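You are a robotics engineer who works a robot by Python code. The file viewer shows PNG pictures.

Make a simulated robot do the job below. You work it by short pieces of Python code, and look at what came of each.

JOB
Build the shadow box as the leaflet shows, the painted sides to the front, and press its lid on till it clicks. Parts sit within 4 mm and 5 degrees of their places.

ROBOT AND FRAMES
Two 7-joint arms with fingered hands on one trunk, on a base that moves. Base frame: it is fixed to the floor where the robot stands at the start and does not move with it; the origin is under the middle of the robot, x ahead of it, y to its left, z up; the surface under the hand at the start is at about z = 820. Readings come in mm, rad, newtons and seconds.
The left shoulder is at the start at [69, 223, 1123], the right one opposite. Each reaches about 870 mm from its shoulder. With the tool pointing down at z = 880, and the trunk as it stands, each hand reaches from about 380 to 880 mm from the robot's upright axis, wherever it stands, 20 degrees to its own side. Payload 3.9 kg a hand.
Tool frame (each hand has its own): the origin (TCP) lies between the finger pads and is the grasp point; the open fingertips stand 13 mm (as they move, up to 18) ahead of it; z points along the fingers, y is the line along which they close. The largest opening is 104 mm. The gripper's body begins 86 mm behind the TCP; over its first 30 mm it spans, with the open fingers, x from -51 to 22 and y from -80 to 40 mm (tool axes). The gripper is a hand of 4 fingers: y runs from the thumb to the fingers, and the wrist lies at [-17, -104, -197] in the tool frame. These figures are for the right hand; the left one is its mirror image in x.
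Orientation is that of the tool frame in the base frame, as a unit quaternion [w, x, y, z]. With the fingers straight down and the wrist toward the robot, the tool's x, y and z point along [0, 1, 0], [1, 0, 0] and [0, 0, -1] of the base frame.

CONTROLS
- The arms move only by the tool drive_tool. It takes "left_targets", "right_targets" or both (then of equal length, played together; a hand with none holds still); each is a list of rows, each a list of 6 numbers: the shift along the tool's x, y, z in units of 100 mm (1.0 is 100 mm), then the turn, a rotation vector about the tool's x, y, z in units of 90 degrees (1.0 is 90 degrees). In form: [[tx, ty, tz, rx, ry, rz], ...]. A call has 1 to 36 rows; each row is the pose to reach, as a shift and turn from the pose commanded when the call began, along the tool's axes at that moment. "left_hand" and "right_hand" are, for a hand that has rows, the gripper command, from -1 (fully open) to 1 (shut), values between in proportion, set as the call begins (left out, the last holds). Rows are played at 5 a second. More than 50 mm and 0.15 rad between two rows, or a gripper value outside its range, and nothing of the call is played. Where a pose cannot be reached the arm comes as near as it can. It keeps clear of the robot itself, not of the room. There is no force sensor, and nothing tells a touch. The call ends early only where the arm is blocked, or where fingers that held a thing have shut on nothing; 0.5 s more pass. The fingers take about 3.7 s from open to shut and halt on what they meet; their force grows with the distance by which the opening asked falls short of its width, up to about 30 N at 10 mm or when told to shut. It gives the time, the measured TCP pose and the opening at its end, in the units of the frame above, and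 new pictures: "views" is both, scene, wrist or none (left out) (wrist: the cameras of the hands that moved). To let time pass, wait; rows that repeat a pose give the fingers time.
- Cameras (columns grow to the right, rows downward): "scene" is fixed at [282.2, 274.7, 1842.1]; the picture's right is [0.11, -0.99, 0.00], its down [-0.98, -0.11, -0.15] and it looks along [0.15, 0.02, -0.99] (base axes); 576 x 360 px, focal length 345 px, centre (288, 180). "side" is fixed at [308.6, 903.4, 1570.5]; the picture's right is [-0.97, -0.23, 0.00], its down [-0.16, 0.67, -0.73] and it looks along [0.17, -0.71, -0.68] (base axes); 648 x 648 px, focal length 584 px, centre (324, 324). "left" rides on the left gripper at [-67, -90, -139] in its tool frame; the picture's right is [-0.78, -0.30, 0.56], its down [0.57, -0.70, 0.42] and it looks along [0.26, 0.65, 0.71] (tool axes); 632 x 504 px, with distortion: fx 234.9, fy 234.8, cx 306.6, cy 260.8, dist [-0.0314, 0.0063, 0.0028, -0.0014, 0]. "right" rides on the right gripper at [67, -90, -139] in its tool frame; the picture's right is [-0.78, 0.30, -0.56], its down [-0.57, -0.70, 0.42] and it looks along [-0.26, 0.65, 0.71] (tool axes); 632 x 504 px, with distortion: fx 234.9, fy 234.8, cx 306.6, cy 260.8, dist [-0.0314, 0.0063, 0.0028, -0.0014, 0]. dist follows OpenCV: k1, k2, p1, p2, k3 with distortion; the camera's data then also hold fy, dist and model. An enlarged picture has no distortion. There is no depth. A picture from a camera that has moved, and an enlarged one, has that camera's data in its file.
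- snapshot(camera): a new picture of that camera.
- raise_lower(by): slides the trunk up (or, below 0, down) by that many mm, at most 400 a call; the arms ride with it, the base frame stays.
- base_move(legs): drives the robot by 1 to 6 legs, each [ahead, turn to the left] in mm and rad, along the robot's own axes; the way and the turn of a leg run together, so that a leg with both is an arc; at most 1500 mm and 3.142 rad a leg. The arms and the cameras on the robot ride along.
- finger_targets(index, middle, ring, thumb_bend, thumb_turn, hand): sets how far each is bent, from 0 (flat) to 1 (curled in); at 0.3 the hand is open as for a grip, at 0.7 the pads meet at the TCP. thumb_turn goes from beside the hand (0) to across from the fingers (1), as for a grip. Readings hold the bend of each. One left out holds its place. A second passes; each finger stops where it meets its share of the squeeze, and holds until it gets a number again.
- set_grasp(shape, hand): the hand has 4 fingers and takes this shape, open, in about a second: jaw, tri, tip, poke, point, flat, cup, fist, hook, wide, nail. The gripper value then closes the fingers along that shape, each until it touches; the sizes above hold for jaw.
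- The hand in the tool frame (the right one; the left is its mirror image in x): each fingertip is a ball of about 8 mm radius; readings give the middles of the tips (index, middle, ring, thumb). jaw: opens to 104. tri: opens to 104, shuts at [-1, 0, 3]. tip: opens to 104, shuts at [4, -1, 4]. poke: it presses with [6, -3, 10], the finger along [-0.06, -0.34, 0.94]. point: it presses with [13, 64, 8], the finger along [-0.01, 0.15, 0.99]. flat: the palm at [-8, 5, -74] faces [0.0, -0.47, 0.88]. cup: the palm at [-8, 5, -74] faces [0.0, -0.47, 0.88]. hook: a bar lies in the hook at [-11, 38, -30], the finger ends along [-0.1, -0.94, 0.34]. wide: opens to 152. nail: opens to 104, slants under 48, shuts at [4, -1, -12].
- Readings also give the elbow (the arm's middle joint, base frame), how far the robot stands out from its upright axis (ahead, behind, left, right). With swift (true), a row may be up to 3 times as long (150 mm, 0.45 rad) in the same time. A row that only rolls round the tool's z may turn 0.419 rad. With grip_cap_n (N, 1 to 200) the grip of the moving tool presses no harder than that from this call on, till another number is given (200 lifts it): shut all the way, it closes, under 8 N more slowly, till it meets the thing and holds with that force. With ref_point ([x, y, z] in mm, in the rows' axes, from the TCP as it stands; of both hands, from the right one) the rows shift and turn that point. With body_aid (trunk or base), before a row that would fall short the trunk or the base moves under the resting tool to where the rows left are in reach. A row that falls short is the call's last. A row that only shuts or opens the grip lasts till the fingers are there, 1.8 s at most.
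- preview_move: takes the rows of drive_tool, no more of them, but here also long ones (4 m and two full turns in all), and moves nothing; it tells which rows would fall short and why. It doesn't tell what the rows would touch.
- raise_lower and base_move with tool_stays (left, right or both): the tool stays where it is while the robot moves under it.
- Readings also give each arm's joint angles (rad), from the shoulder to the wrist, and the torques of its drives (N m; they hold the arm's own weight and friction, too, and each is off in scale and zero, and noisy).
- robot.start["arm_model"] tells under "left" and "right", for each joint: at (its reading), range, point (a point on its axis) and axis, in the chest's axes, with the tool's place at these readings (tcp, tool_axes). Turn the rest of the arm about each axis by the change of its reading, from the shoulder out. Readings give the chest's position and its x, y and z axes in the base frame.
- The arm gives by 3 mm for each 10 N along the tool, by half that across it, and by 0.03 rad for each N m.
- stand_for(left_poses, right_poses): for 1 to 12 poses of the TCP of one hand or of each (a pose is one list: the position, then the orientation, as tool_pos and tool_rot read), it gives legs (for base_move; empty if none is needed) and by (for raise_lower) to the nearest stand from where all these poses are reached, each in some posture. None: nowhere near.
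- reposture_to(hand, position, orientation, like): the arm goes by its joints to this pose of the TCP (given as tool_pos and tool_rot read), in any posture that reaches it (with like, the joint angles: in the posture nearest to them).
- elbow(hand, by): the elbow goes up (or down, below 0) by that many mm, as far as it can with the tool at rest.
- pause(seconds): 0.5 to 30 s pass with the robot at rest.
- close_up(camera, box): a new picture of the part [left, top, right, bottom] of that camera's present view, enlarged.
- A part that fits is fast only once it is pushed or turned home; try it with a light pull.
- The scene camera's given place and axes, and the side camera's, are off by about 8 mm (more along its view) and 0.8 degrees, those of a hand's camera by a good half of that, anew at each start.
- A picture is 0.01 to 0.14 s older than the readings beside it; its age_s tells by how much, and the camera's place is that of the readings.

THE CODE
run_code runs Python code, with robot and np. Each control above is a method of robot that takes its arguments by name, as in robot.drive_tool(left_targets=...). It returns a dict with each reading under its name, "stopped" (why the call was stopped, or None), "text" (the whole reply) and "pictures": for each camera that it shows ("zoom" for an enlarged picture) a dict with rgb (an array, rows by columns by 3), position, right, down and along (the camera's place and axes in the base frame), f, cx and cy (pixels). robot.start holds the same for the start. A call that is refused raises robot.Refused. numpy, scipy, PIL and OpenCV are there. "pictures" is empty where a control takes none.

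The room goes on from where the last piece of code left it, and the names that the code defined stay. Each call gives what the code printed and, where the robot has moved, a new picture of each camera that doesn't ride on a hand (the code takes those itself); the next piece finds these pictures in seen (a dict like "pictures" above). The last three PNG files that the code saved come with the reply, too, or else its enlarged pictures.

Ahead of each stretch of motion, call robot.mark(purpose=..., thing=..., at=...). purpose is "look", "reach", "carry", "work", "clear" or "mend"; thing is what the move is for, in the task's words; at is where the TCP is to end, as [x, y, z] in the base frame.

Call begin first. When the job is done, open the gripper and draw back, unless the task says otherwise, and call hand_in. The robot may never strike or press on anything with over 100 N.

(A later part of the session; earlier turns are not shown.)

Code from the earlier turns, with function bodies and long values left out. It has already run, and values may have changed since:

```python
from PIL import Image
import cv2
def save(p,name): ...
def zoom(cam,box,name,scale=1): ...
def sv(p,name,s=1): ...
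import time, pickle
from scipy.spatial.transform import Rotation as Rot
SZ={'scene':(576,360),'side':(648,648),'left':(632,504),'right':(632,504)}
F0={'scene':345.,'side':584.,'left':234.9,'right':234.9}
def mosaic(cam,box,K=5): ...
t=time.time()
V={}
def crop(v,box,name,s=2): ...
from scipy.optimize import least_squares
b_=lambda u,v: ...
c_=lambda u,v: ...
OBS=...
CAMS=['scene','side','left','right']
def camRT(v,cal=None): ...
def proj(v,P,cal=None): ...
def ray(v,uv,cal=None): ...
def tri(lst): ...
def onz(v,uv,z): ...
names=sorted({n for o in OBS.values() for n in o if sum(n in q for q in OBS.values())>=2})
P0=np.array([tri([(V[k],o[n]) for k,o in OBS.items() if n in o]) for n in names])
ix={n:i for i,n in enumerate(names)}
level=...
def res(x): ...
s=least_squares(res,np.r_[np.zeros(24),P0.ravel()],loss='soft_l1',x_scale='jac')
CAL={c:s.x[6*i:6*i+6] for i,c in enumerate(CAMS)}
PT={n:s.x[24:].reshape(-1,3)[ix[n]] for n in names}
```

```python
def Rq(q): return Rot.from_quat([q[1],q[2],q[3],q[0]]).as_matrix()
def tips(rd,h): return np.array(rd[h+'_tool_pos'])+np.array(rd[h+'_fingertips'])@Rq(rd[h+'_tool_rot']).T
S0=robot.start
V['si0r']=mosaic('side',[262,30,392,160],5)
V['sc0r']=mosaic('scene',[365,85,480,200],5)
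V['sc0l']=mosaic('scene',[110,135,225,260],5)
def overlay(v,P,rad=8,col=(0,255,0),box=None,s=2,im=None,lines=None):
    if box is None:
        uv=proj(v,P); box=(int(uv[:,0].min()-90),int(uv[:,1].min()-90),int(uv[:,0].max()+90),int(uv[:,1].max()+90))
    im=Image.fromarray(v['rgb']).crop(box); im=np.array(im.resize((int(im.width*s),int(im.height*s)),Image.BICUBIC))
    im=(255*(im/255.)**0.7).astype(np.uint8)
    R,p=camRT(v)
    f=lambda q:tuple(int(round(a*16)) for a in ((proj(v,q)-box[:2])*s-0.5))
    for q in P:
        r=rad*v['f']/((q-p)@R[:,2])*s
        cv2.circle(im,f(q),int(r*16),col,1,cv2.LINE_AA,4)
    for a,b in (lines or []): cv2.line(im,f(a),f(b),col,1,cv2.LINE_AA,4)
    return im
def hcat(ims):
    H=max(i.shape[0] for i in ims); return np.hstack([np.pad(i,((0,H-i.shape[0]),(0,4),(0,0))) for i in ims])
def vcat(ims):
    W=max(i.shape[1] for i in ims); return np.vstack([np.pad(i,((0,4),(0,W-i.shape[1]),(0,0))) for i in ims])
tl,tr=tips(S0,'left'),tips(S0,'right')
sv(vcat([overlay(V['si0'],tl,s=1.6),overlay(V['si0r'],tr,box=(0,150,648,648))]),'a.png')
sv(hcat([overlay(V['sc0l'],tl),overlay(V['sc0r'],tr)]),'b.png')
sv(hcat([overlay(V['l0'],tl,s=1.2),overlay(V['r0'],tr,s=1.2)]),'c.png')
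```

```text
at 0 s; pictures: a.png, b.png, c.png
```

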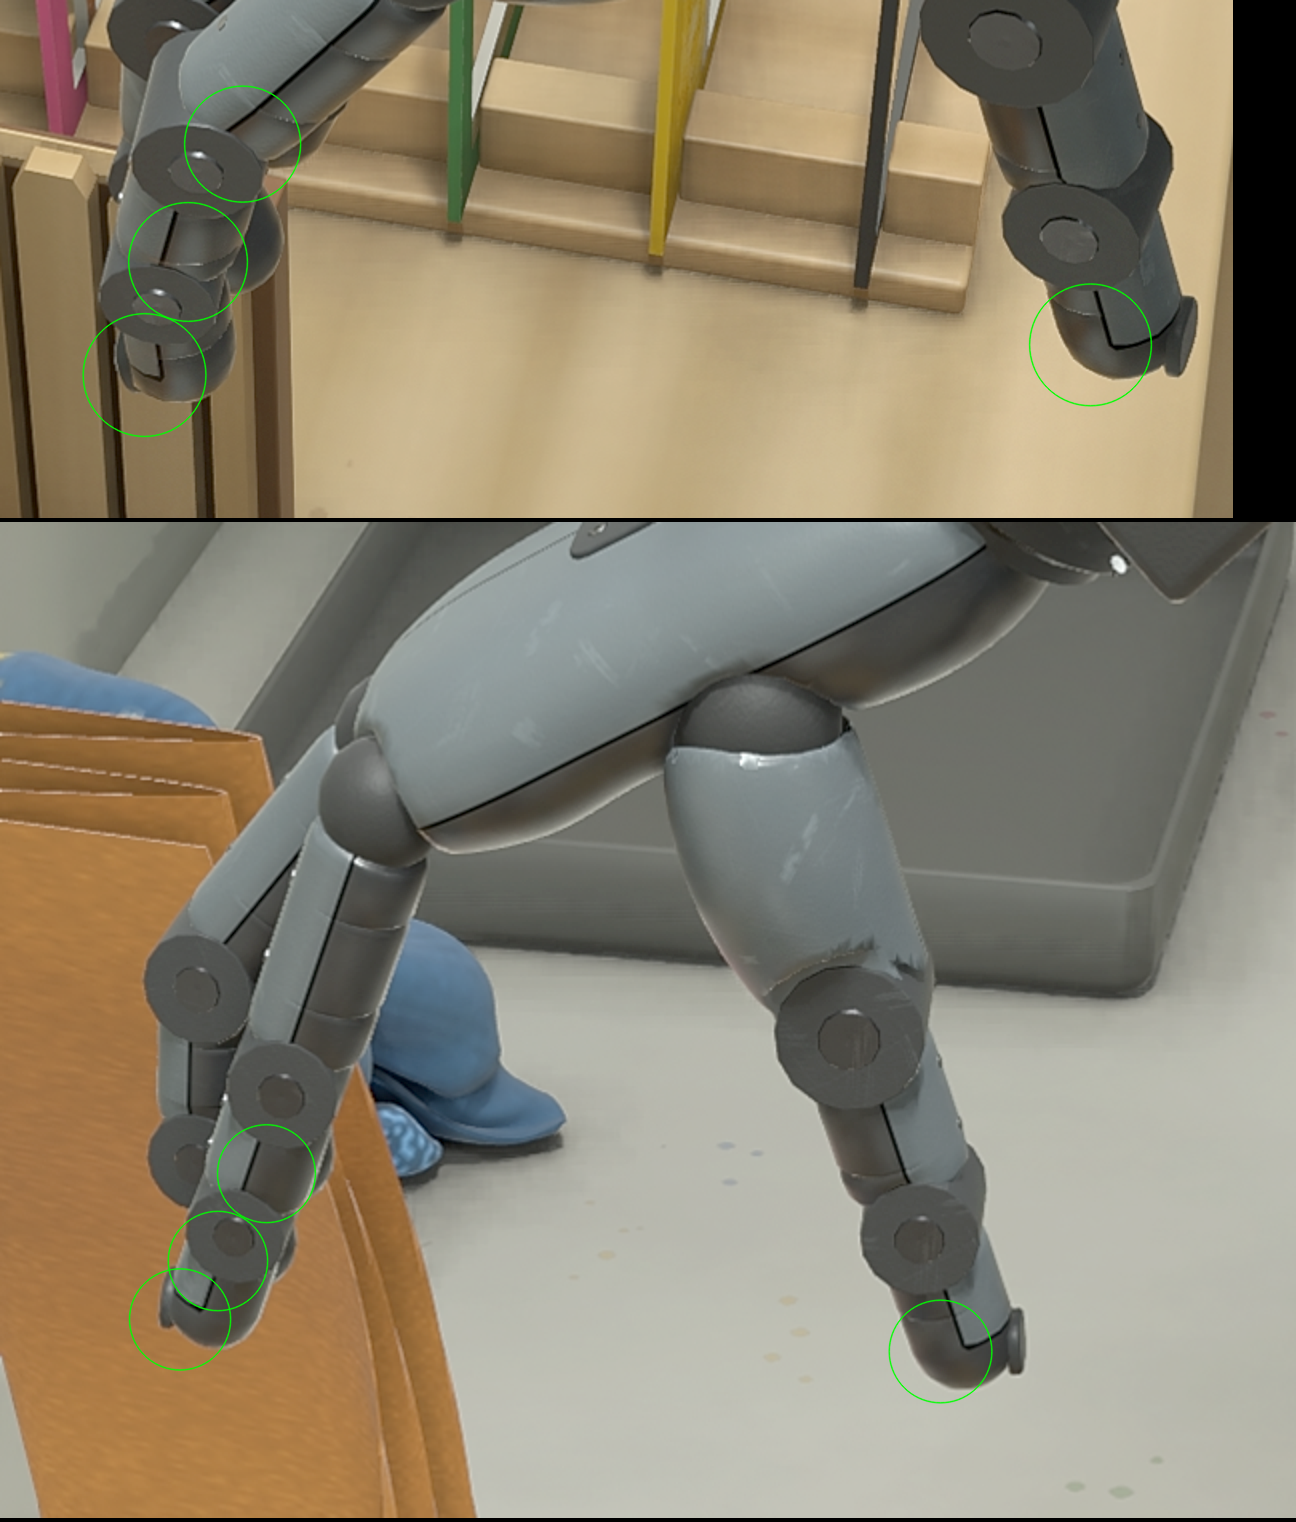

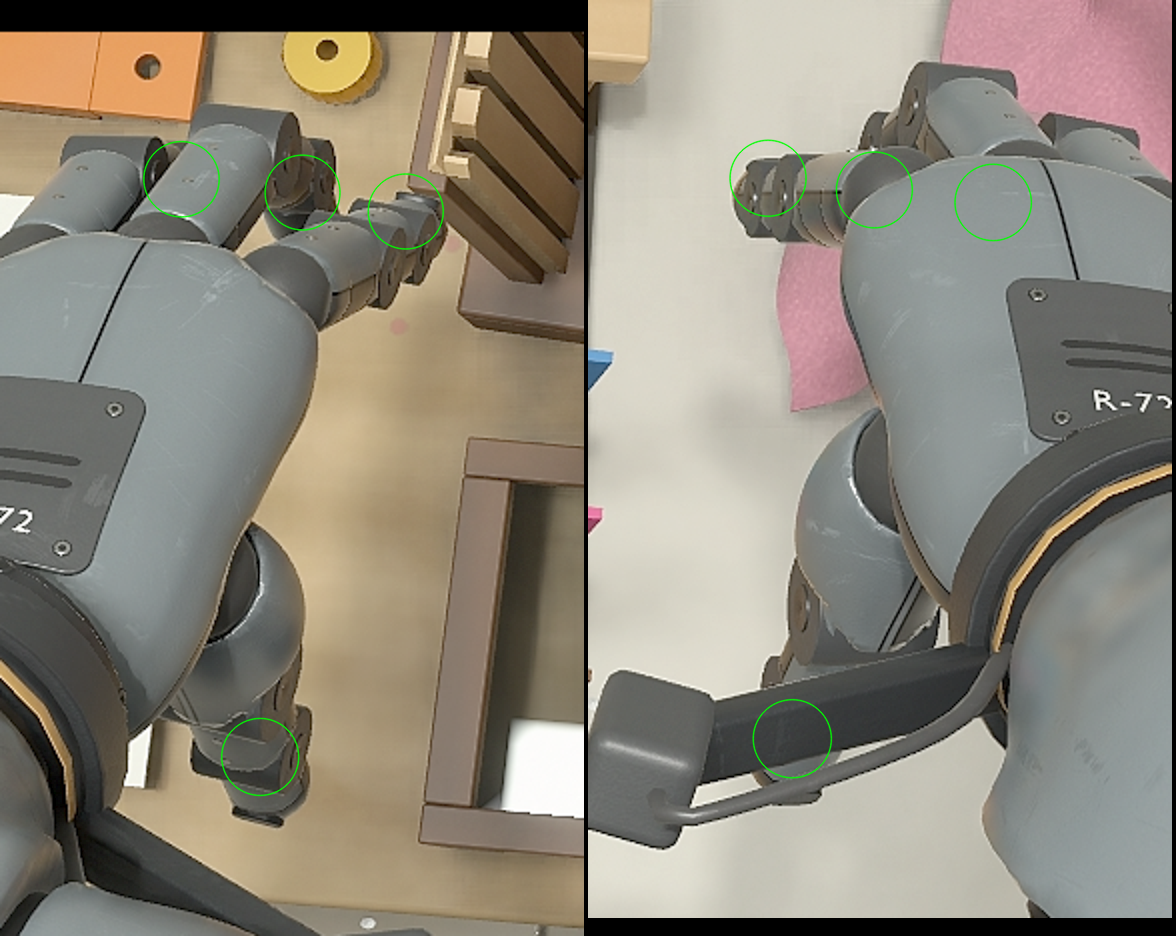

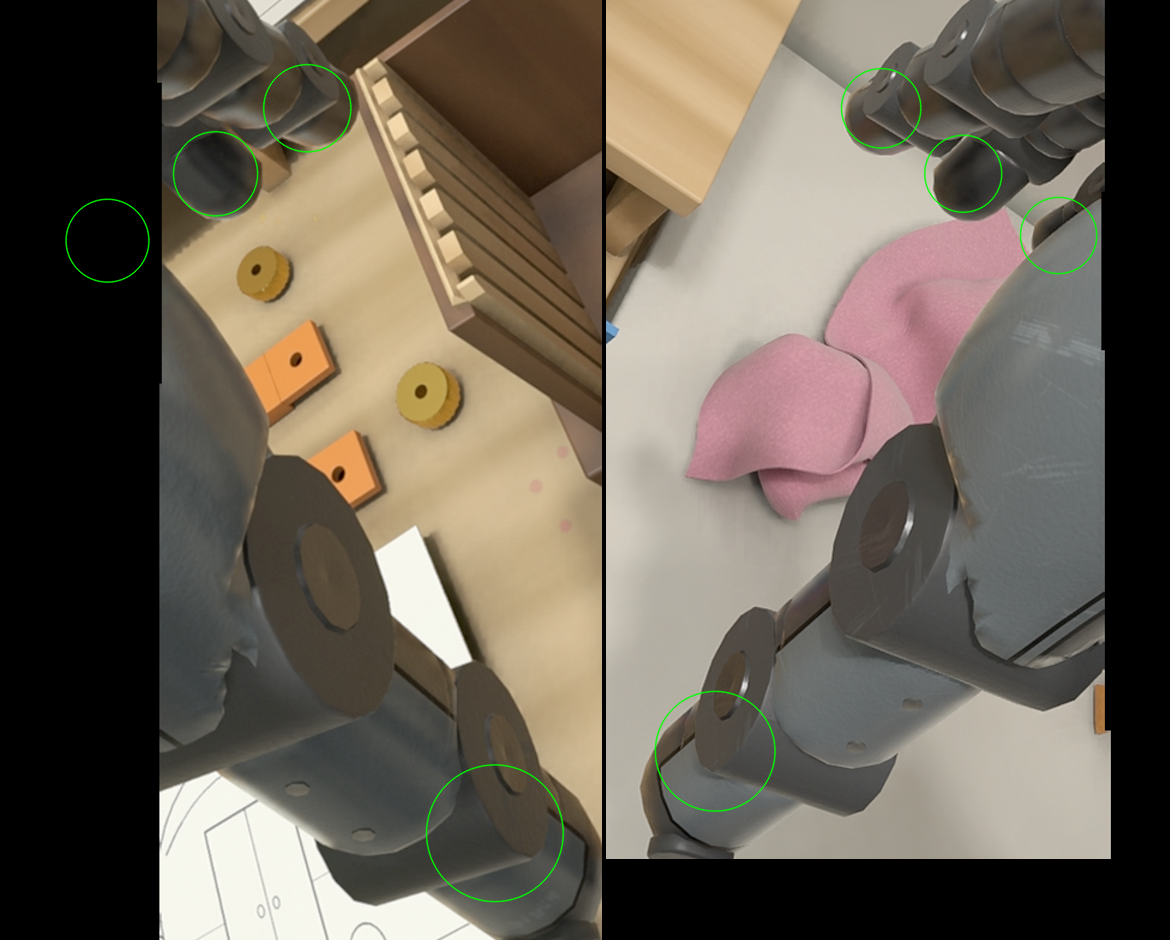

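```python
del OBS['sc0']['st3']
KN=[] # view, known 3D point, uv, sigma(mm)
def addk(k,P,pred,act,s,sig=0.8): KN.append((k,np.array(P),proj(V[k],P)+(np.array(act)-np.array(pred))/s,sig))
addk('si0',tl[2],(144,375),(177,343),1.6); addk('si0',tl[3],(1090,345),(1117,315),1.6); addk('si0',tl[1],(188,262),(224,236),1.6)
addk('si0r',tr[0],(180,1320),(213,1300),2); addk('si0r',tr[3],(940,1351),(962,1336),2)
addk('sc0l',tl[3],(260,757),(268,778),2,1.2); addk('sc0l',tl[1],(303,193),(302,208),2,1.2)
addk('sc0r',tr[0],(768,178),(770,193),2,1.2); addk('sc0r',tr[3],(792,739),(795,758),2,1.2)
addk('l0',tl[0],(307,108),(316,107),1.2); addk('l0',tl[1],(215,174),(220,178),1.2); addk('l0',tl[3],(495,833),(535,850),1.2,1.2)
addk('r0',tr[0],(881,108),(884,116),1.2); addk('r0',tr[1],(963,174),(972,182),1.2); addk('r0',tr[3],(715,751),(703,787),1.2,1.2)
CAL={c:np.r_[CAL[c][:6],0] for c in CAMS}
def camRT(v,cal=None):
    d=(cal or CAL)[v['cam']]
    if 'R0' not in v:
        R=np.array([v['right'],v['down'],v['along']]).T
        U,_,Vt=np.linalg.svd(R); v['R0']=U@Vt
    R=v['R0']; R1=R@Rot.from_rotvec(d[3:6]).as_matrix(); p=v['position']+R@d[:3]
    if 'adj' in v: R1=Rot.from_rotvec(v['adj'][3:]).as_matrix()@R1; p=p+v['adj'][:3]
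    return R1,p
def proj(v,P,cal=None):
    R,p=camRT(v,cal); q=(np.asarray(P,float)-p)@R; f=v['f']*(1+(cal or CAL)[v['cam']][6])
    return np.stack([v['cx']+f*q[...,0]/q[...,2],v['cy']+f*q[...,1]/q[...,2]],-1)
def ray(v,uv,cal=None):
    R,p=camRT(v,cal); f=v['f']*(1+(cal or CAL)[v['cam']][6]); d=R@np.array([(uv[0]-v['cx'])/f,(uv[1]-v['cy'])/f,1]); return p,d/np.linalg.norm(d)
def rob(r): return np.sign(r)*np.sqrt(2*(np.sqrt(1+r*r)-1))
def res(x,fs):
    cal={c:x[7*i:7*i+7] for i,c in enumerate(CAMS)}; P=x[28:].reshape(-1,3); r=[]
    for k,o in OBS.items():
        ns=[n for n in o if n in ix]
        r.append(rob(((proj(V[k],P[[ix[n] for n in ns]],cal)-np.array([o[n] for n in ns]))/(0.5 if k=='sc0' else 0.8)).ravel()))
    for c in CAMS:
        s=1 if c in('scene','side') else 0.55
        r.append(cal[c][:3]/(np.array([5,5,12])*s)); r.append(cal[c][3:6]/np.radians(0.5*s)); r.append([cal[c][6]/fs])
    for g in level:
        z=P[[ix[n] for n in g],2]; r.append((z-z.mean())/0.2)
    for k,Q,uv,sig in KN:
        r.append((proj(V[k],Q,cal)-uv)*np.linalg.norm(Q-V[k]['position'])/V[k]['f']/sig)
    return np.concatenate(r)
sol={}
for fs in (1e-5,0.02):
    s=least_squares(res,np.r_[np.zeros(28),P0.ravel()],x_scale='jac',args=(fs,)); sol[fs]=s
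    print('fs',fs,'cost',s.cost)
    for i,c in enumerate(CAMS): d=s.x[7*i:7*i+7]; print(c,d[:3],np.degrees(d[3:6]),d[6])
    Pp=s.x[28:].reshape(-1,3)
    for n in ['blueL','blueR','blueLB','bxBL','bxBR','bxFL','bxFR','st1','liFL','paneR']: print(n,Pp[ix[n]])
    print(s.fun[-2*len(KN):])
```

```text
fs 1e-05 cost 69.01446289043197
scene [ 3.58 -7.89  6.37] [-0.61  0.68  0.27] -2.2876481826631845e-08
side [-2.9   3.96 -6.21] [-0.69 -0.01  0.27] -1.0817309628530284e-08
left [-2.46  0.37 11.98] [-0.13 -0.07  0.1 ] 8.519833399008566e-08
right [  0.62  -1.3  -10.52] [ 0.38 -0.09  0.2 ] -2.5274694903691823e-08
blueL [590.64 218.63 980.25]
blueR [592.23  69.31 980.13]
blueLB [590.05 218.12 829.53]
bxBL [582.92 507.13 965.8 ]
bxBR [575.75 336.23 965.88]
bxFL [468.43 511.55 965.9 ]
bxFR [460.94 341.52 965.79]
st1 [467.61 297.58 820.41]
liFL [303.1  511.36 855.39]
paneR [367.55  67.24 979.79]
[ 0.52  0.46  0.58  0.15 -0.22 -0.28 -0.89  0.76  0.89 -0.36 -0.31 -0.74  1.27  0.41  0.25  0.33  0.09 -0.4  -0.11 -0.11  0.33 -0.97 -2.21  0.66
 -0.04  0.07 -1.13  0.29  1.34 -0.48]
fs 0.02 cost 67.10262938832305
scene [ 3.29 -7.94 11.61] [-0.61  0.71  0.27] -0.006065140731021141
side [-2.86  4.03 -4.28] [-0.7  -0.02  0.27] -0.0026807913080618157
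left [-2.54  0.42 11.38] [-0.13 -0.06  0.09] 0.0019822937917055696
right [  0.4   -1.25 -10.33] [ 0.39 -0.01  0.19] -0.001781174601431512
blueL [590.76 218.55 980.17]
blueR [592.38  69.09 980.06]
blueLB [590.48 217.85 828.86]
bxBL [583.05 507.1  965.6 ]
bxBR [575.91 336.18 965.68]
bxFL [468.52 511.51 965.7 ]
bxFR [461.03 341.45 965.59]
st1 [467.77 297.45 820.  ]
liFL [303.1  511.38 855.13]
paneR [367.57  67.08 979.7 ]
[ 0.55  0.4   0.68  0.08 -0.19 -0.35 -0.8   0.9   0.89 -0.26 -0.6  -0.64  1.01  0.38  0.42  0.22  0.3  -0.4  -0.07 -0.14  0.39 -1.03 -2.24  0.4
 -0.15  0.09 -1.28  0.3   1.34 -0.51]
at 0 s; pictures: none, as the robot has not moved
```

```python
s=sol[1e-5]; CAL={c:s.x[7*i:7*i+7].copy() for i,c in enumerate(CAMS)}; PT={n:s.x[28:].reshape(-1,3)[ix[n]].copy() for n in names}
for n in names: print(n,PT[n],end='; ')
print()
def Rz(a): return Rot.from_euler('z',a,degrees=True).as_matrix()
BC=np.mean([PT[n] for n in['bxBL','bxBR','bxFL','bxFR']],0); BY=-2.43; RB=Rz(BY); print(BC)
tob=lambda P:(np.asarray(P)-BC)@RB
# rib top centres
for a,b in [((302,238),(222,1008)),((291,304),(287,1022)),((277,371),(352,1037)),((265,438),(418,1053)),((252,505),(485,1069)),((856,319),(423,623)),((845,385),(481,634)),((834,452),(539,647)),((823,520),(598,659))]:
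    P=tri([(V['sc0'],b_(*a)),(V['si0'],b)]); print(tob(P))
def rect(v,O,U,W,ur,wr,s=6,grid=10,gam=0.8):
    # image x along U, image y along -W
    us=np.arange(ur[0],ur[1],1/s)+.5/s; ws=np.arange(wr[1],wr[0],-1/s)-.5/s
    P=np.asarray(O)+us[None,:,None]*np.asarray(U)+ws[:,None,None]*np.asarray(W)
    uv=(proj(v,P)-0.5).astype(np.float32)
    im=cv2.remap(v['rgb'],uv[...,0],uv[...,1],cv2.INTER_CUBIC)
    im=(255*(im/255.)**gam).astype(np.uint8)
    if grid:
        o=im.copy()
        for u in np.arange(np.ceil(ur[0]/grid)*grid,ur[1],grid):
            x=int(round((u-ur[0])*s)); cv2.line(o,(x,0),(x,o.shape[0]),(0,255,255),1); cv2.putText(im,'%g'%u,(x+2,12),0,0.4,(0,255,0),1); cv2.putText(o,'%g'%u,(x+2,12),0,0.4,(0,255,0),1)
        for w in np.arange(np.ceil(wr[0]/grid)*grid,wr[1],grid):
            y=int(round((wr[1]-w)*s)); cv2.line(o,(0,y),(o.shape[1],y),(0,255,255),1); cv2.putText(im,'%g'%w,(2,y-2),0,0.4,(0,255,0),1); cv2.putText(o,'%g'%w,(2,y-2),0,0.4,(0,255,0),1)
        im=cv2.addWeighted(im,0.7,o,0.3,0)
    return im
EX,EY,EZ=RB.T
O=BC+[0,0,4]
sv(hcat([rect(V[k],O,-EY,EX,ur,(-62,62),s=9) for ur in[(-90,-60),(60,90)] for k in['sc0','si0','l0']]),'a.png')
sv(hcat([rect(V[k],BC-EY*70,-EX,EZ,(-62,62),(-130,15),s=6) for k in['si0','l0']]),'b.png')
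```

```text
baBR [588.06 322.09 842.16]; baFL [457.15 525.24 842.92]; baFR [449.28 327.27 843.19]; blueL [590.64 218.63 980.25]; blueLB [590.05 218.12 829.53]; blueR [592.23  69.31 980.13]; brownL [506.54 218.24 980.13]; brownLB [500.   217.7  830.13]; brownR [508.01  68.74 980.16]; bxBL [582.92 507.13 965.8 ]; bxBR [575.75 336.23 965.88]; bxFL [468.43 511.55 965.9 ]; bxFR [460.94 341.52 965.79]; greenL [455.97 217.79 980.2 ]; greenLB [454.74 217.24 830.08]; greenR [457.39  68.15 980.16]; lfBL [702.34 320.64 925.67]; lfBR [704.88 222.96 924.83]; lfC [720.82 272.17 955.22]; lfTL [737.28 321.21 984.05]; lfTR [738.58 223.47 984.26]; liBL [418.96 514.11 855.35]; liBR [422.81 342.59 855.38]; liFL [303.1  511.36 855.39]; liFR [306.85 340.18 855.39]; nutA [654.14 424.85 835.3 ]; nutB [533.2  577.44 835.24]; nutC [646.62 635.91 835.31]; or1 [586.8  631.19 834.22]; or2 [521.67 629.47 834.51]; paneLB [365.05 216.83 830.64]; paneR [367.55  67.24 979.79]; pinkL [549.03 218.3  980.19]; pinkLB [544.97 217.71 830.09]; pinkR [550.59  69.1  980.17]; st1 [467.61 297.58 820.41]; st2 [448.34 295.41 820.47]; st3 [475.26 552.6  820.4 ]; st4 [404.05 301.07 820.45]; tealL [653.57 313.82 826.76]; tealR [662.65 104.29 826.82]; yellowL [411.1  217.66 980.29]; yellowLB [409.67 216.86 829.93]; yellowR [412.4   67.67 980.15]; 
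[522.01 424.11 965.84]
[35.69 72.49  6.99]
[17.88 72.12  6.89]
[-0.21 72.37  7.25]
[-18.03  72.29   6.82]
[-35.98  72.37   6.72]
[ 36.25 -72.8    6.73]
[ 18.33 -72.81   6.97]
[  0.53 -72.78   6.41]
[-17.5  -72.83   6.27]
at 0 s; pictures: a.png, b.png
```

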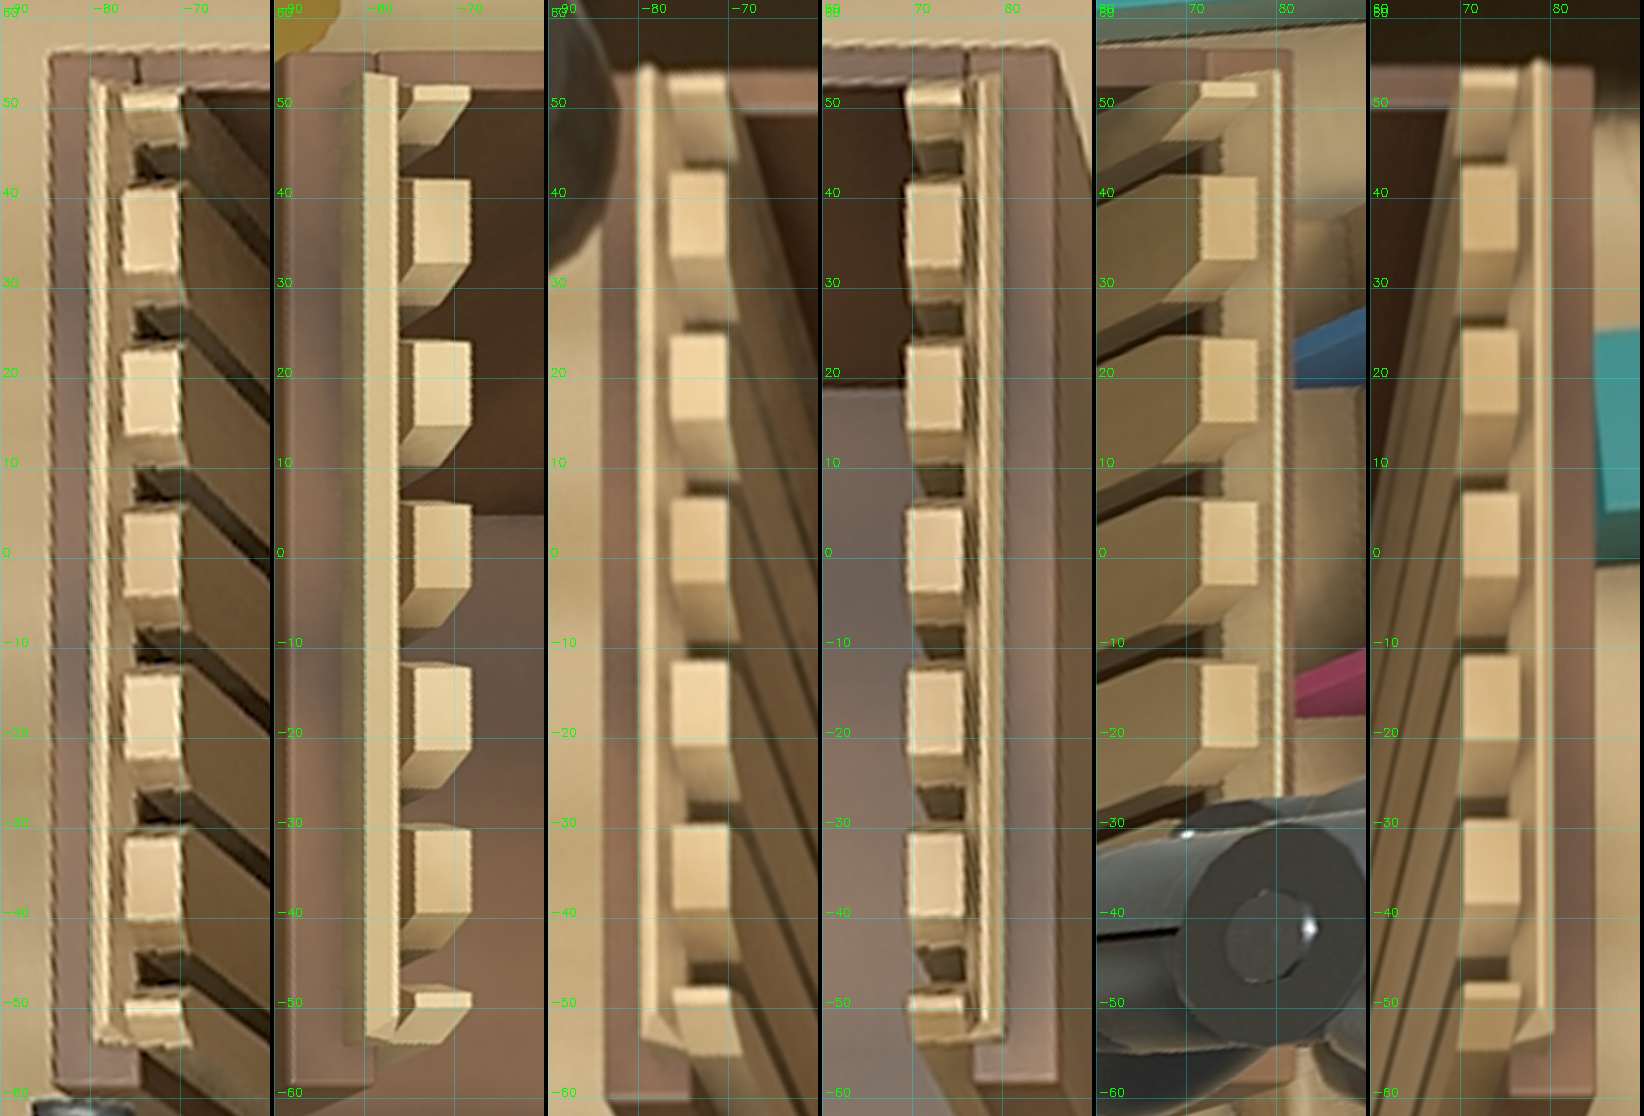

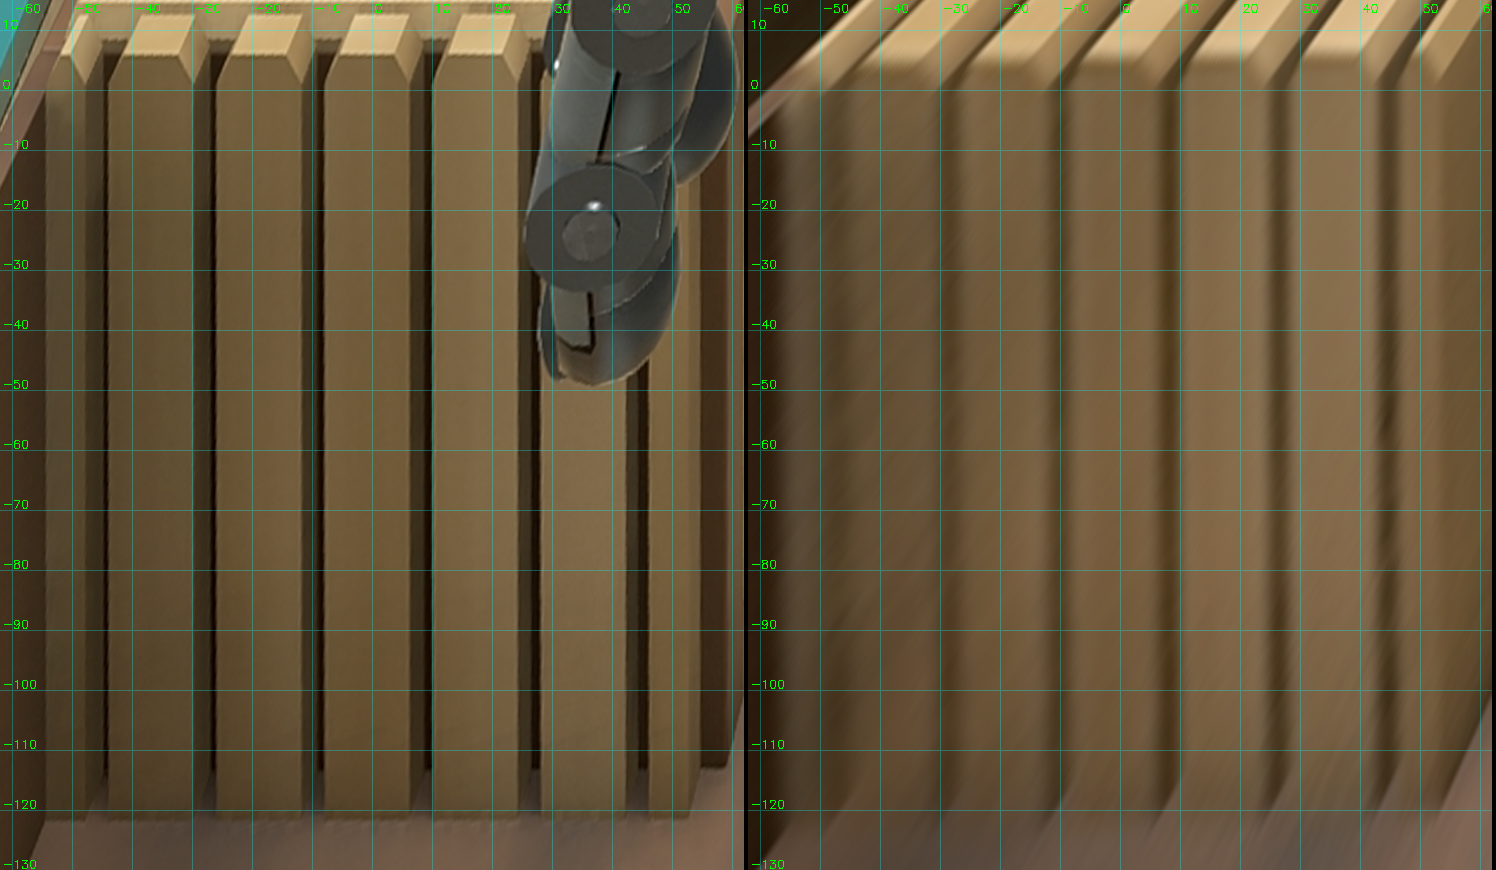

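```python
BC=BC+RB@np.array([0.15,-0.15,0]); BY=-2.27; RB=Rz(BY); EX,EY,EZ=RB.T
R0t=np.array([[0,1,0],[1,0,0],[0,0,-1.]])
def qR(R):
    q=Rot.from_matrix(R).as_quat(); return [q[3],q[0],q[1],q[2]]
PT['paneL']=np.array([366.1,217.3,980.0])
ORDER=['blue','brown','yellow','pink','green','pane']
SLOT={n:45-18*i for i,n in enumerate(ORDER)}
TOP={n:(PT[n+'L']+PT[n+'R'])/2 for n in ORDER}; print(TOP)
pose=lambda p,R:[float(a) for a in list(p)+qR(R)]
ps=[pose(TOP['blue'],R0t),pose(TOP['blue']+[0,0,160],R0t),pose(TOP['pane'],R0t),pose(TOP['pane']+[0,0,160],R0t),pose(TOP['yellow'],R0t),
    pose(BC+EX*45+[0,0,175],RB@R0t),pose(BC+EX*45+[0,0,28],RB@R0t),pose(BC-EX*45+[0,0,175],RB@R0t),pose(BC-EX*45+[0,0,28],RB@R0t),pose([363,427,872],R0t)]
print(robot.stand_for(left_poses=ps)['text'])
CMD={h:(np.array(S0[h+'_tool_pos'],float),R0t.copy()) for h in('left','right')}
def rows(h,poses):
    p0,R=CMD[h]
    return [[float(a) for a in np.r_[(p-p0)@R/100,Rot.from_matrix(R.T@Q).as_rotvec()/(np.pi/2)]] for p,Q in poses]
seq=[]
for n in ORDER:
    s_=BC+EX*SLOT[n]
    seq+=[(TOP[n]+[0,0,50],R0t),(TOP[n],R0t),(TOP[n]+[0,0,160],R0t),(s_+[0,0,175],RB@R0t),(s_+[0,0,30],RB@R0t)]
seq+=[(np.array([363,427,1030.]),R0t),(np.array([363,427,872.]),R0t),(np.array([363,427,1060.]),R0t),(BC+[0,0,90],RB@R0t),(BC+[0,0,40],RB@R0t)]
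print(robot.preview_move(left_targets=rows('left',seq))['text'])
print(robot.preview_move(right_targets=rows('right',[(np.array([430,-260,1146.]),R0t)]))['text'])
```

```text
{'blue': array([591.43, 143.97, 980.19]), 'brown': array([507.27, 143.49, 980.15]), 'yellow': array([411.75, 142.66, 980.22]), 'pink': array([549.81, 143.7 , 980.18]), 'green': array([456.68, 142.97, 980.18]), 'pane': array([366.83, 142.27, 979.9 ])}
legs: []
by: 200.0
Traceback (most recent call last):
  File "code12", line 23, in <module>
    print(robot.preview_move(left_targets=rows('left',seq))['text'])
          ~~~~~~~~~~~~~~~~~~^^^^^^^^^^^^^^^^^^^^^^^^^^^^^^^
Refused: row 21 goes too far
at 0 s; pictures: scene, side
```

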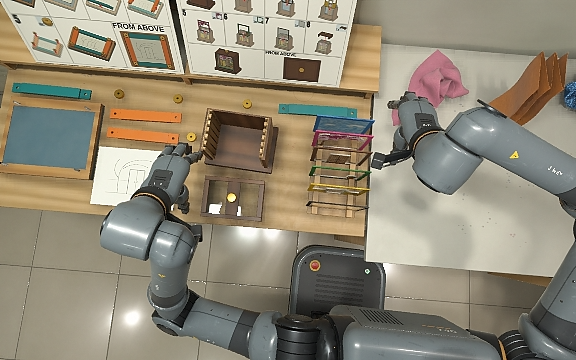

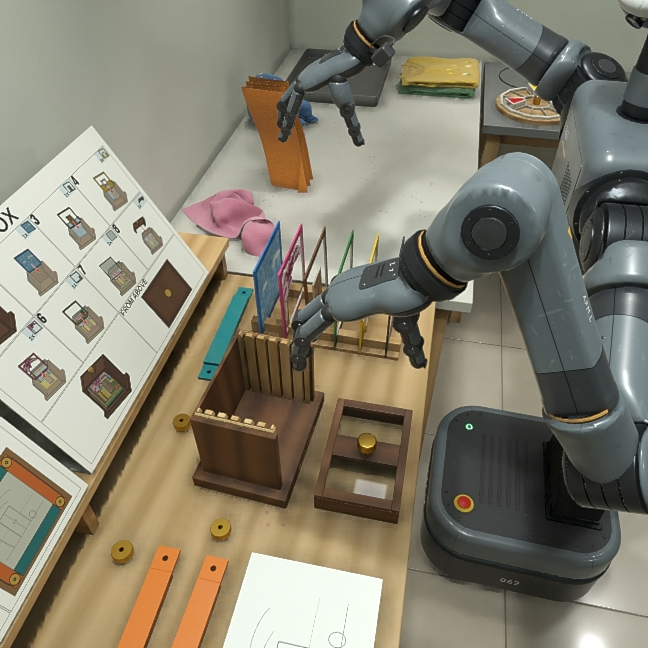

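```python
for i,n in enumerate(ORDER+['lid']):
    print(n,robot.preview_move(left_targets=rows('left',seq[5*i:5*i+5]),right_targets=rows('right',[(np.array([430,-260,1146.]),R0t)]*5))['text'])
AM=S0['arm_model']
def fk(h,q,allp=False):
    m=AM[h]; R=np.eye(3); t=np.zeros(3); pts=[]
    for a,p,ax,qq in zip(m['at'],m['point'],m['axis'],q):
        p=np.array(p); ax=np.array(ax)/np.linalg.norm(ax); Ri=Rot.from_rotvec(ax*(qq-a)).as_matrix()
        pts.append(R@p+t)
        t=R@(p-Ri@p)+t; R=R@Ri
    T=np.array(m['tool_axes']).T
    return (R@np.array(m['tcp'])+t,R@T,pts) if allp else (R@np.array(m['tcp'])+t,R@T)
def ik(h,p,R,q0):
    rg=np.array(AM[h]['range']); mid=rg.mean(1); hw=(rg[:,1]-rg[:,0])/2
    def f(q):
        a,B=fk(h,q); return np.r_[(a-p),Rot.from_matrix(B@R.T).as_rotvec()*200,2*((q-mid)/hw)**4]
    s=least_squares(f,np.clip(q0,rg[:,0]+1e-3,rg[:,1]-1e-3),bounds=(rg[:,0],rg[:,1]),max_nfev=60)
    return s.x,np.linalg.norm(s.fun[:6]),np.min(hw-abs(s.x-mid))
q0=np.array(S0['left_joint angles'])
for dz in (0,100,200,300):
    print('dz',dz)
    for P in ps:
        q,e,m=ik('left',np.array(P[:3])-[0,0,1122.6+dz],Rq(P[3:]),q0); print(np.array(P[:3]),q,round(e,1),round(m,2),fk('left',q,True)[2][3]+[0,0,1122.6+dz])
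```

```text
blue every row is in reach
left fingertips at the last pose, as now bent (base frame): [[625.0, 408.0, 993.0], [627.0, 430.0, 992.0], [628.0, 454.0, 996.0], [506.0, 424.0, 995.0]]
right fingertips at the last pose, as now bent (base frame): [[489.0, -248.0, 1144.0], [490.0, -271.0, 1143.0], [489.0, -295.0, 1147.0], [370.0, -260.0, 1146.0]]
brown every row is in reach
left fingertips at the last pose, as now bent (base frame): [[607.0, 408.0, 993.0], [609.0, 431.0, 992.0], [610.0, 455.0, 996.0], [488.0, 425.0, 995.0]]
right fingertips at the last pose, as now bent (base frame): [[489.0, -248.0, 1144.0], [490.0, -271.0, 1143.0], [489.0, -295.0, 1147.0], [370.0, -260.0, 1146.0]]
yellow left hand would fall short: row 1, 2, 3 (row 1: joint 4 at its end (1 is at the shoulder); short by 225.0 mm and 0.0 rad; another posture of the arm reaches the last pose; with body_aid the robot looks for a place from which the rows are in reach)
left fingertips at the last pose, as now bent (base frame): [[589.0, 409.0, 993.0], [591.0, 432.0, 992.0], [592.0, 456.0, 996.0], [470.0, 426.0, 995.0]]
right fingertips at the last pose, as now bent (base frame): [[489.0, -248.0, 1144.0], [490.0, -271.0, 1143.0], [489.0, -295.0, 1147.0], [370.0, -260.0, 1146.0]]
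pink every row is in reach
left fingertips at the last pose, as now bent (base frame): [[571.0, 410.0, 993.0], [573.0, 433.0, 992.0], [574.0, 457.0, 996.0], [453.0, 426.0, 995.0]]
right fingertips at the last pose, as now bent (base frame): [[489.0, -248.0, 1144.0], [490.0, -271.0, 1143.0], [489.0, -295.0, 1147.0], [370.0, -260.0, 1146.0]]
green left hand would fall short: row 1, 2, 3 (row 1: joint 1, 4 at its end (1 is at the shoulder); short by 180.0 mm and 0.0 rad; another posture of the arm reaches the last pose; with body_aid the robot looks for a place from which the rows are in reach)
left fingertips at the last pose, as now bent (base frame): [[553.0, 410.0, 993.0], [555.0, 433.0, 992.0], [556.0, 457.0, 996.0], [435.0, 427.0, 995.0]]
right fingertips at the last pose, as now bent (base frame): [[489.0, -248.0, 1144.0], [490.0, -271.0, 1143.0], [489.0, -295.0, 1147.0], [370.0, -260.0, 1146.0]]
pane left hand would fall short: row 1, 2, 3, 4 (row 1: joint 4 at its end (1 is at the shoulder); short by 242.0 mm and 0.0 rad; another posture of the arm reaches the last pose; with body_aid the robot looks for a place from which the rows are in reach)
left fingertips at the last pose, as now bent (base frame): [[535.0, 411.0, 993.0], [537.0, 434.0, 992.0], [538.0, 458.0, 996.0], [417.0, 428.0, 995.0]]
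right fingertips at the last pose, as now bent (base frame): [[489.0, -248.0, 1144.0], [490.0, -271.0, 1143.0], [489.0, -295.0, 1147.0], [370.0, -260.0, 1146.0]]
lid left hand would fall short: row 2, 3 (row 2: joint 1, 4 at its end (1 is at the shoulder); short by 109.0 mm and 0.0 rad; another posture of the arm reaches the last pose; with body_aid the robot looks for a place from which the rows are in reach)
left fingertips at the last pose, as now bent (base frame): [[580.0, 409.0, 1003.0], [582.0, 432.0, 1002.0], [583.0, 456.0, 1006.0], [462.0, 426.0, 1005.0]]
right fingertips at the last pose, as now bent (base frame): [[489.0, -248.0, 1144.0], [490.0, -271.0, 1143.0], [489.0, -295.0, 1147.0], [370.0, -260.0, 1146.0]]
dz 0
[591.43 143.97 980.19] [ 1.16  1.2  -1.04  2.13  0.98 -1.35  1.22] 0.0 0.39 [ 277.37  440.34 1134.19]
[ 591.43  143.97 1140.19] [ 1.9   1.33 -1.44  2.    1.49 -1.31  1.13] 0.0 0.52 [ 253.63  418.27 1275.56]
[366.83 142.27 979.9 ] [ 0.73  0.94 -0.49  2.51  1.09 -2.01  1.27] 76.0 0.0 [ 262.13  424.48 1021.27]
[ 366.83  142.27 1139.9 ] [-0.63  2.08  1.5   2.51  1.89 -1.43  1.33] 6.4 0.0 [ 111.57  465.16 1275.93]
[411.75 142.66 980.22] [ 0.58  0.81 -0.45  2.51  0.78 -2.01  1.11] 41.5 0.0 [245.61 405.11 971.43]
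[ 567.12  422.17 1140.84] [ 0.99  1.78 -0.59  1.81  1.68 -1.27  0.39] 0.0 0.7 [ 137.11  494.54 1213.41]
[567.12 422.17 993.84] [ 0.24  1.66 -0.14  1.96  1.42 -1.03  0.48] 0.0 0.56 [ 118.65  508.43 1153.94]
[ 477.19  425.73 1140.84] [-0.32  1.66  0.85  2.02  1.66 -1.42  0.41] 0.0 0.5 [  70.11  509.71 1168.62]
[477.19 425.73 993.84] [-0.37  1.39  0.57  2.21  1.32 -1.24  0.43] 0.0 0.3 [  42.26  510.13 1087.24]
[363. 427. 872.] [-0.55  0.63  0.54  2.5   0.87 -1.4   0.11] 0.1 0.01 [-59.52 397.17 926.2 ]
dz 100
[591.43 143.97 980.19] [ 0.86  1.06 -1.    2.07  0.68 -1.3   1.21] 0.0 0.44 [ 268.02  434.14 1154.55]
[ 591.43  143.97 1140.19] [ 1.31  1.24 -1.03  2.1   1.13 -1.4   1.19] 0.1 0.41 [ 278.98  436.82 1267.95]
[366.83 142.27 979.9 ] [-0.4  -0.4  -0.68  2.51 -0.7  -1.66 -0.06] 9.2 0.0 [  1.53  90.13 972.53]
[ 366.83  142.27 1139.9 ] [ 0.96  1.09 -0.41  2.51  1.44 -2.01  1.38] 65.9 0.0 [ 275.5   438.47 1195.92]
[411.75 142.66 980.22] [-0.13 -0.11 -0.51  2.47 -0.4  -1.78  0.2 ] 0.0 0.04 [ 60.28 177.64 935.79]
[ 567.12  422.17 1140.84] [ 0.37  1.73 -0.18  1.93  1.53 -1.08  0.45] 0.0 0.59 [ 121.02  504.66 1278.43]
[567.12 422.17 993.84] [ 0.12  1.42 -0.18  1.95  1.13 -0.98  0.48] 0.0 0.56 [ 117.05  506.54 1177.95]
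[ 477.19  425.73 1140.84] [-0.37  1.47  0.68  2.18  1.44 -1.29  0.43] 0.0 0.34 [  49.98  512.71 1213.09]
[477.19 425.73 993.84] [-0.34  1.19  0.31  2.21  1.04 -1.15  0.39] 0.0 0.3 [  30.83  493.8  1124.38]
[363. 427. 872.] [-0.5   0.31  0.38  2.35  0.61 -1.31 -0.16] 0.0 0.16 [-52.86 313.87 973.37]
dz 200
[591.43 143.97 980.19] [ 0.74  0.97 -1.12  1.93  0.47 -1.14  1.27] 0.0 0.58 [ 258.06  423.14 1212.3 ]
[ 591.43  143.97 1140.19] [ 1.08  1.18 -1.08  2.12  0.88 -1.3   1.25] 0.0 0.39 [ 275.56  440.89 1314.07]
[366.83 142.27 979.9 ] [-0.51  0.08 -0.62  2.45 -0.42 -1.36  0.34] 0.0 0.07 [ -56.21  222.14 1058.65]
[ 366.83  142.27 1139.9 ] [-0.04 -0.4  -0.59  2.51 -0.74 -1.99 -0.05] 15.6 0.0 [  84.46   95.01 1062.14]
[411.75 142.66 980.22] [-0.32  0.12 -0.54  2.35 -0.31 -1.43  0.4 ] 0.0 0.16 [  -0.62  239.31 1040.62]
[ 567.12  422.17 1140.84] [ 0.17  1.58 -0.18  1.97  1.28 -0.97  0.5 ] 0.0 0.55 [ 117.39  510.12 1326.15]
[567.12 422.17 993.84] [ 0.08  1.18 -0.26  1.84  0.89 -0.91  0.43] 0.0 0.67 [ 114.84  486.45 1208.12]
[ 477.19  425.73 1140.84] [-0.36  1.29  0.43  2.23  1.17 -1.18  0.41] 0.0 0.29 [  35.42  503.79 1255.79]
[477.19 425.73 993.84] [-0.3   0.92  0.12  2.1   0.78 -1.08  0.26] 0.0 0.41 [  24.26  454.64 1152.93]
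[363. 427. 872.] [-0.51  0.24  0.27  2.12  0.54 -1.05 -0.27] 0.0 0.4 [ -57.61  292.94 1068.87]
dz 300
[591.43 143.97 980.19] [ 0.52  0.75 -1.03  1.68  0.24 -1.01  1.18] 0.0 0.83 [ 229.21  387.6  1238.61]
[ 591.43  143.97 1140.19] [ 0.79  1.02 -1.03  2.02  0.59 -1.25  1.22] 0.0 0.49 [ 262.51  429.99 1332.89]
[366.83 142.27 979.9 ] [-0.37  0.57 -0.74  2.22 -0.34 -1.12  0.9 ] 0.0 0.29 [ -20.31  358.32 1180.7 ]
[ 366.83  142.27 1139.9 ] [-0.56 -0.34 -0.67  2.51 -0.61 -1.48 -0.04] 0.3 0.0 [ -38.88  102.32 1179.48]
[411.75 142.66 980.22] [-0.27  0.48 -0.67  2.13 -0.25 -1.15  0.81] 0.0 0.38 [  10.6   337.46 1161.8 ]
[ 567.12  422.17 1140.84] [ 0.09  1.28 -0.22  1.9   0.99 -0.95  0.46] 0.0 0.61 [ 115.62  497.37 1337.83]
[567.12 422.17 993.84] [ 0.06  0.9  -0.28  1.63  0.72 -0.83  0.28] 0.0 0.88 [ 115.61  442.96 1238.11]
[ 477.19  425.73 1140.84] [-0.32  1.05  0.2   2.17  0.9  -1.11  0.33] 0.0 0.34 [  26.69  476.52 1287.02]
[477.19 425.73 993.84] [-0.25  0.64  0.05  1.9   0.61 -0.98  0.05] 0.0 0.61 [  26.64  395.41 1192.6 ]
[363. 427. 872.] [-0.48  0.29  0.15  1.81  0.55 -0.77 -0.31] 0.0 0.67 [ -47.17  304.25 1167.59]
at 0 s; pictures: scene, side
```

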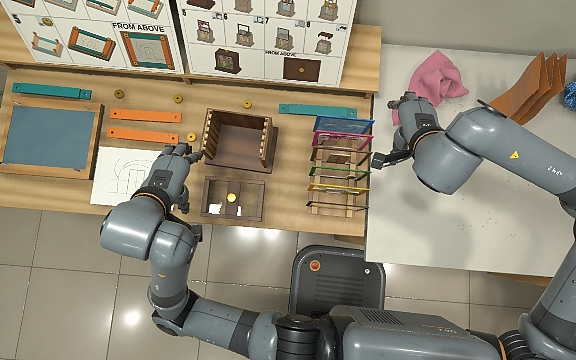

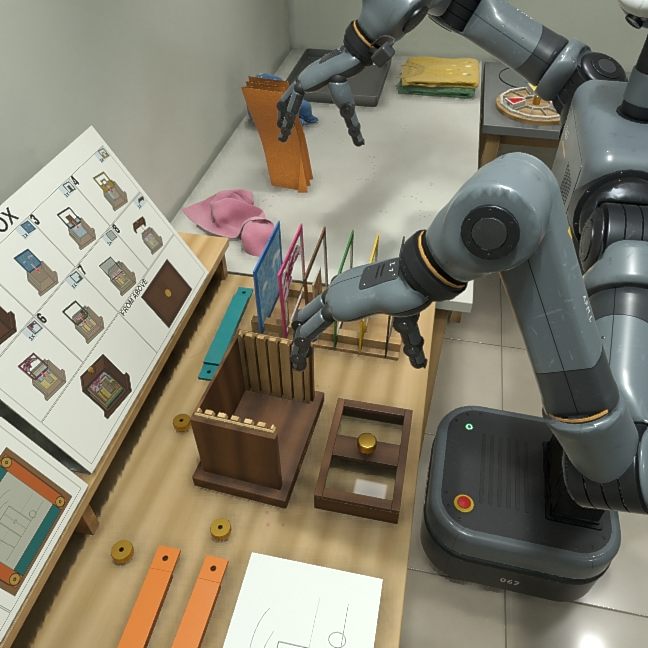

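```python
for dx in (-80,-120,-150):
  for dz in (0,100,180,260):
    out=[]
    for P in ps:
        q,e,m=ik('left',np.array(P[:3])-[dx,0,1122.6+dz],Rq(P[3:]),np.array([.6,1.2,-.6,2,1,-1.2,.8])); out.append((e,m,q[3]))
    out=np.array(out); print(dx,dz,'err',out[:,0].max().round(1),'margins',out[:,1],'elbow min',out[:,2].min().round(2))
sd=dict(seen['side']); sd['cam']='side'
for uv,z in [((648,600),0),((648,520),0),((560,135),780),((482,135),780),((620,540),150)]: print(uv,onz(sd,uv,z))
```

```text
-80 0 err 11.5 margins [0.73 0.56 0.   0.04 0.04 0.67 0.85 0.68 0.54 0.27] elbow min 1.49
-80 100 err 11.0 margins [0.76 0.67 0.13 0.   0.13 0.84 0.87 0.57 0.53 0.43] elbow min 1.63
-80 180 err 6.4 margins [0.87 0.73 0.16 0.   0.25 0.84 0.94 0.52 0.6  0.59] elbow min 1.57
-80 260 err 0.0 margins [1.03 0.76 0.31 0.13 0.42 0.87 1.09 0.54 0.74 0.82] elbow min 1.43
-120 0 err 0.1 margins [0.79 0.67 0.02 0.16 0.16 0.68 0.91 0.67 0.66 0.28] elbow min 1.28
-120 100 err 0.1 margins [0.94 0.74 0.12 0.04 0.23 0.86 1.04 0.69 0.67 0.46] elbow min 1.44
-120 180 err 0.0 margins [1.   0.82 0.24 0.03 0.35 0.96 1.14 0.66 0.74 0.65] elbow min 1.38
-120 260 err 0.0 margins [0.99 0.94 0.41 0.12 0.53 1.06 1.18 0.68 0.88 0.88] elbow min 1.21
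-150 0 err 0.0 margins [0.82 0.69 0.12 0.26 0.27 0.72 0.92 0.67 0.78 0.41] elbow min 1.09
-150 100 err 0.0 margins [0.96 0.72 0.19 0.13 0.32 0.87 1.05 0.8  0.79 0.52] elbow min 1.27
-150 180 err 0.0 margins [1.03 0.86 0.32 0.12 0.44 0.98 1.17 0.77 0.86 0.71] elbow min 1.2
-150 260 err 0.0 margins [0.91 0.96 0.49 0.19 0.62 1.08 0.97 0.8  1.   0.94] elbow min 1.01
(648, 600) [-367.72  136.97    0.  ]
(648, 520) [-403.37  -99.76    0.  ]
(560, 135) [   7.9  -829.65  780.  ]
(482, 135) [ 231.28 -778.9   780.  ]
(620, 540) [-257.72   70.42  150.  ]
at 0 s; pictures: none, as the robot has not moved
```

```python
robot.mark(purpose='reach',thing='blue sky panel (step back to a stand that reaches rack and box)',at=[220,481,1117])
rd=robot.base_move(legs=[[-150,0]]); print(rd['text'])
CMD={h:(np.array(rd[h+'_tool_pos'],float),Rq(rd[h+'_tool_rot'])) for h in('left','right')}
PARK=np.array([270,-300,1146.])
for i,n in enumerate(ORDER+['lid']):
    print(n,robot.preview_move(left_targets=rows('left',[(BC+[0,0,100],R0t)]+seq[5*i:5*i+5]),right_targets=rows('right',[(PARK,R0t)]*6))['text'].split('\nleft fingertips')[0])
```

```text
time: 1.8
left_tool_pos: [220.8, 480.5, 1118.0]
left_tool_rot: [0.001, 0.707, 0.707, 0.0]
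left_opening: 103.8
left_shape: jaw
left_bend: [0.3, 0.3, 0.3, 0.3, 0.98]
left_fingertips: [[-12.2, 58.6, 3.6], [10.4, 60.4, 4.3], [35.0, 59.6, 0.1], [0.5, -59.7, 1.6]]
left_joint angles: [-0.026, 1.098, 0.972, 2.225, 1.415, -1.976, 0.264]
left_joint torques: [6.92, 17.21, 3.94, 2.06, -0.74, 0.34, 0.1]
left_elbow: [-64.8, 493.0, 1013.1]
right_tool_pos: [366.1, 65.1, 1148.2]
right_tool_rot: [0.001, 0.707, 0.707, 0.001]
right_opening: 103.6
right_shape: jaw
right_bend: [0.3, 0.3, 0.3, 0.3, 0.98]
right_fingertips: [[12.1, 59.5, 3.0], [-10.7, 59.9, 4.0], [-34.9, 59.7, -0.2], [-0.2, -60.4, 0.9]]
right_joint angles: [1.859, 0.726, -1.08, 1.545, -1.808, 1.669, -1.955]
right_joint torques: [14.32, 7.21, 6.09, -2.72, -0.22, -0.38, 0.12]
right_elbow: [201.0, -280.3, 1262.3]
trunk travel left (down, up): [-576.0, 364.0]
robot x, y, heading: [-149.0, -1.7, 0.001]
stands out: [591.0, 235.0, 559.0, 348.0]
chest position: [-148.9, -0.0, 1124.0]
chest axes: [[1.0, 0.0001, 0.0014], [-0.0001, 1.0, -0.0001], [-0.0014, 0.0001, 1.0]]
blue every row is in reach
brown every row is in reach
yellow every row is in reach
pink every row is in reach
green every row is in reach
pane every row is in reach
lid every row is in reach
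at 2 s; pictures: scene, side
```

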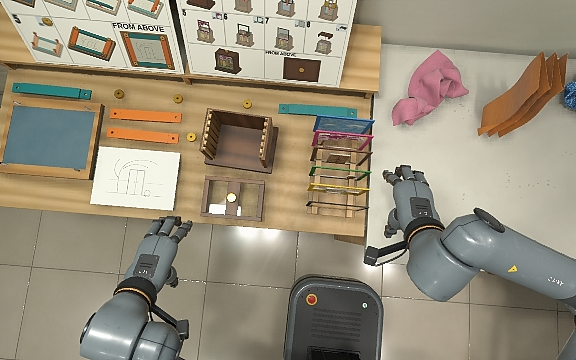

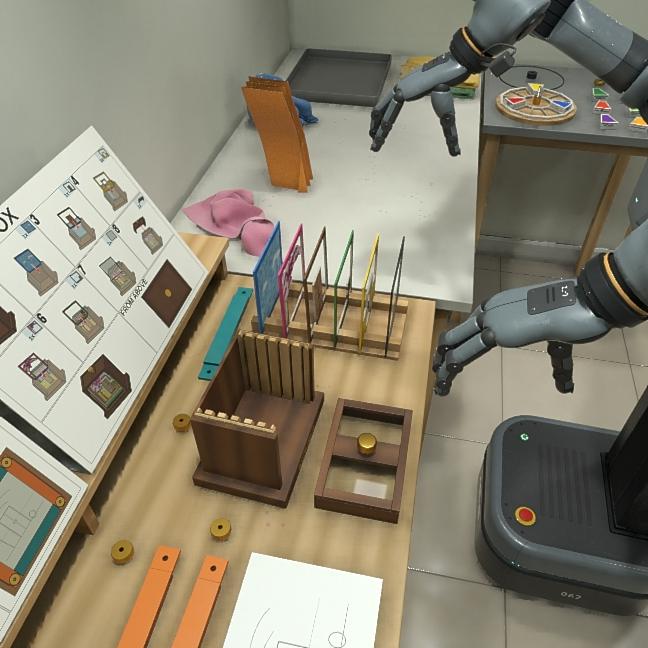

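```python
S1=rd
V['l1']=mosaic('left',[270,40,632,330],5); V['r1']=mosaic('right',[0,60,330,420],4)
V['si1']=mosaic('side',[165,210,610,545],5); V['sc1']=mosaic('scene',[110,80,450,290],5)
sv(V['l1'],'a.png'); sv(V['r1'],'b.png')
```

```text
at 2 s; pictures: a.png, b.png
```

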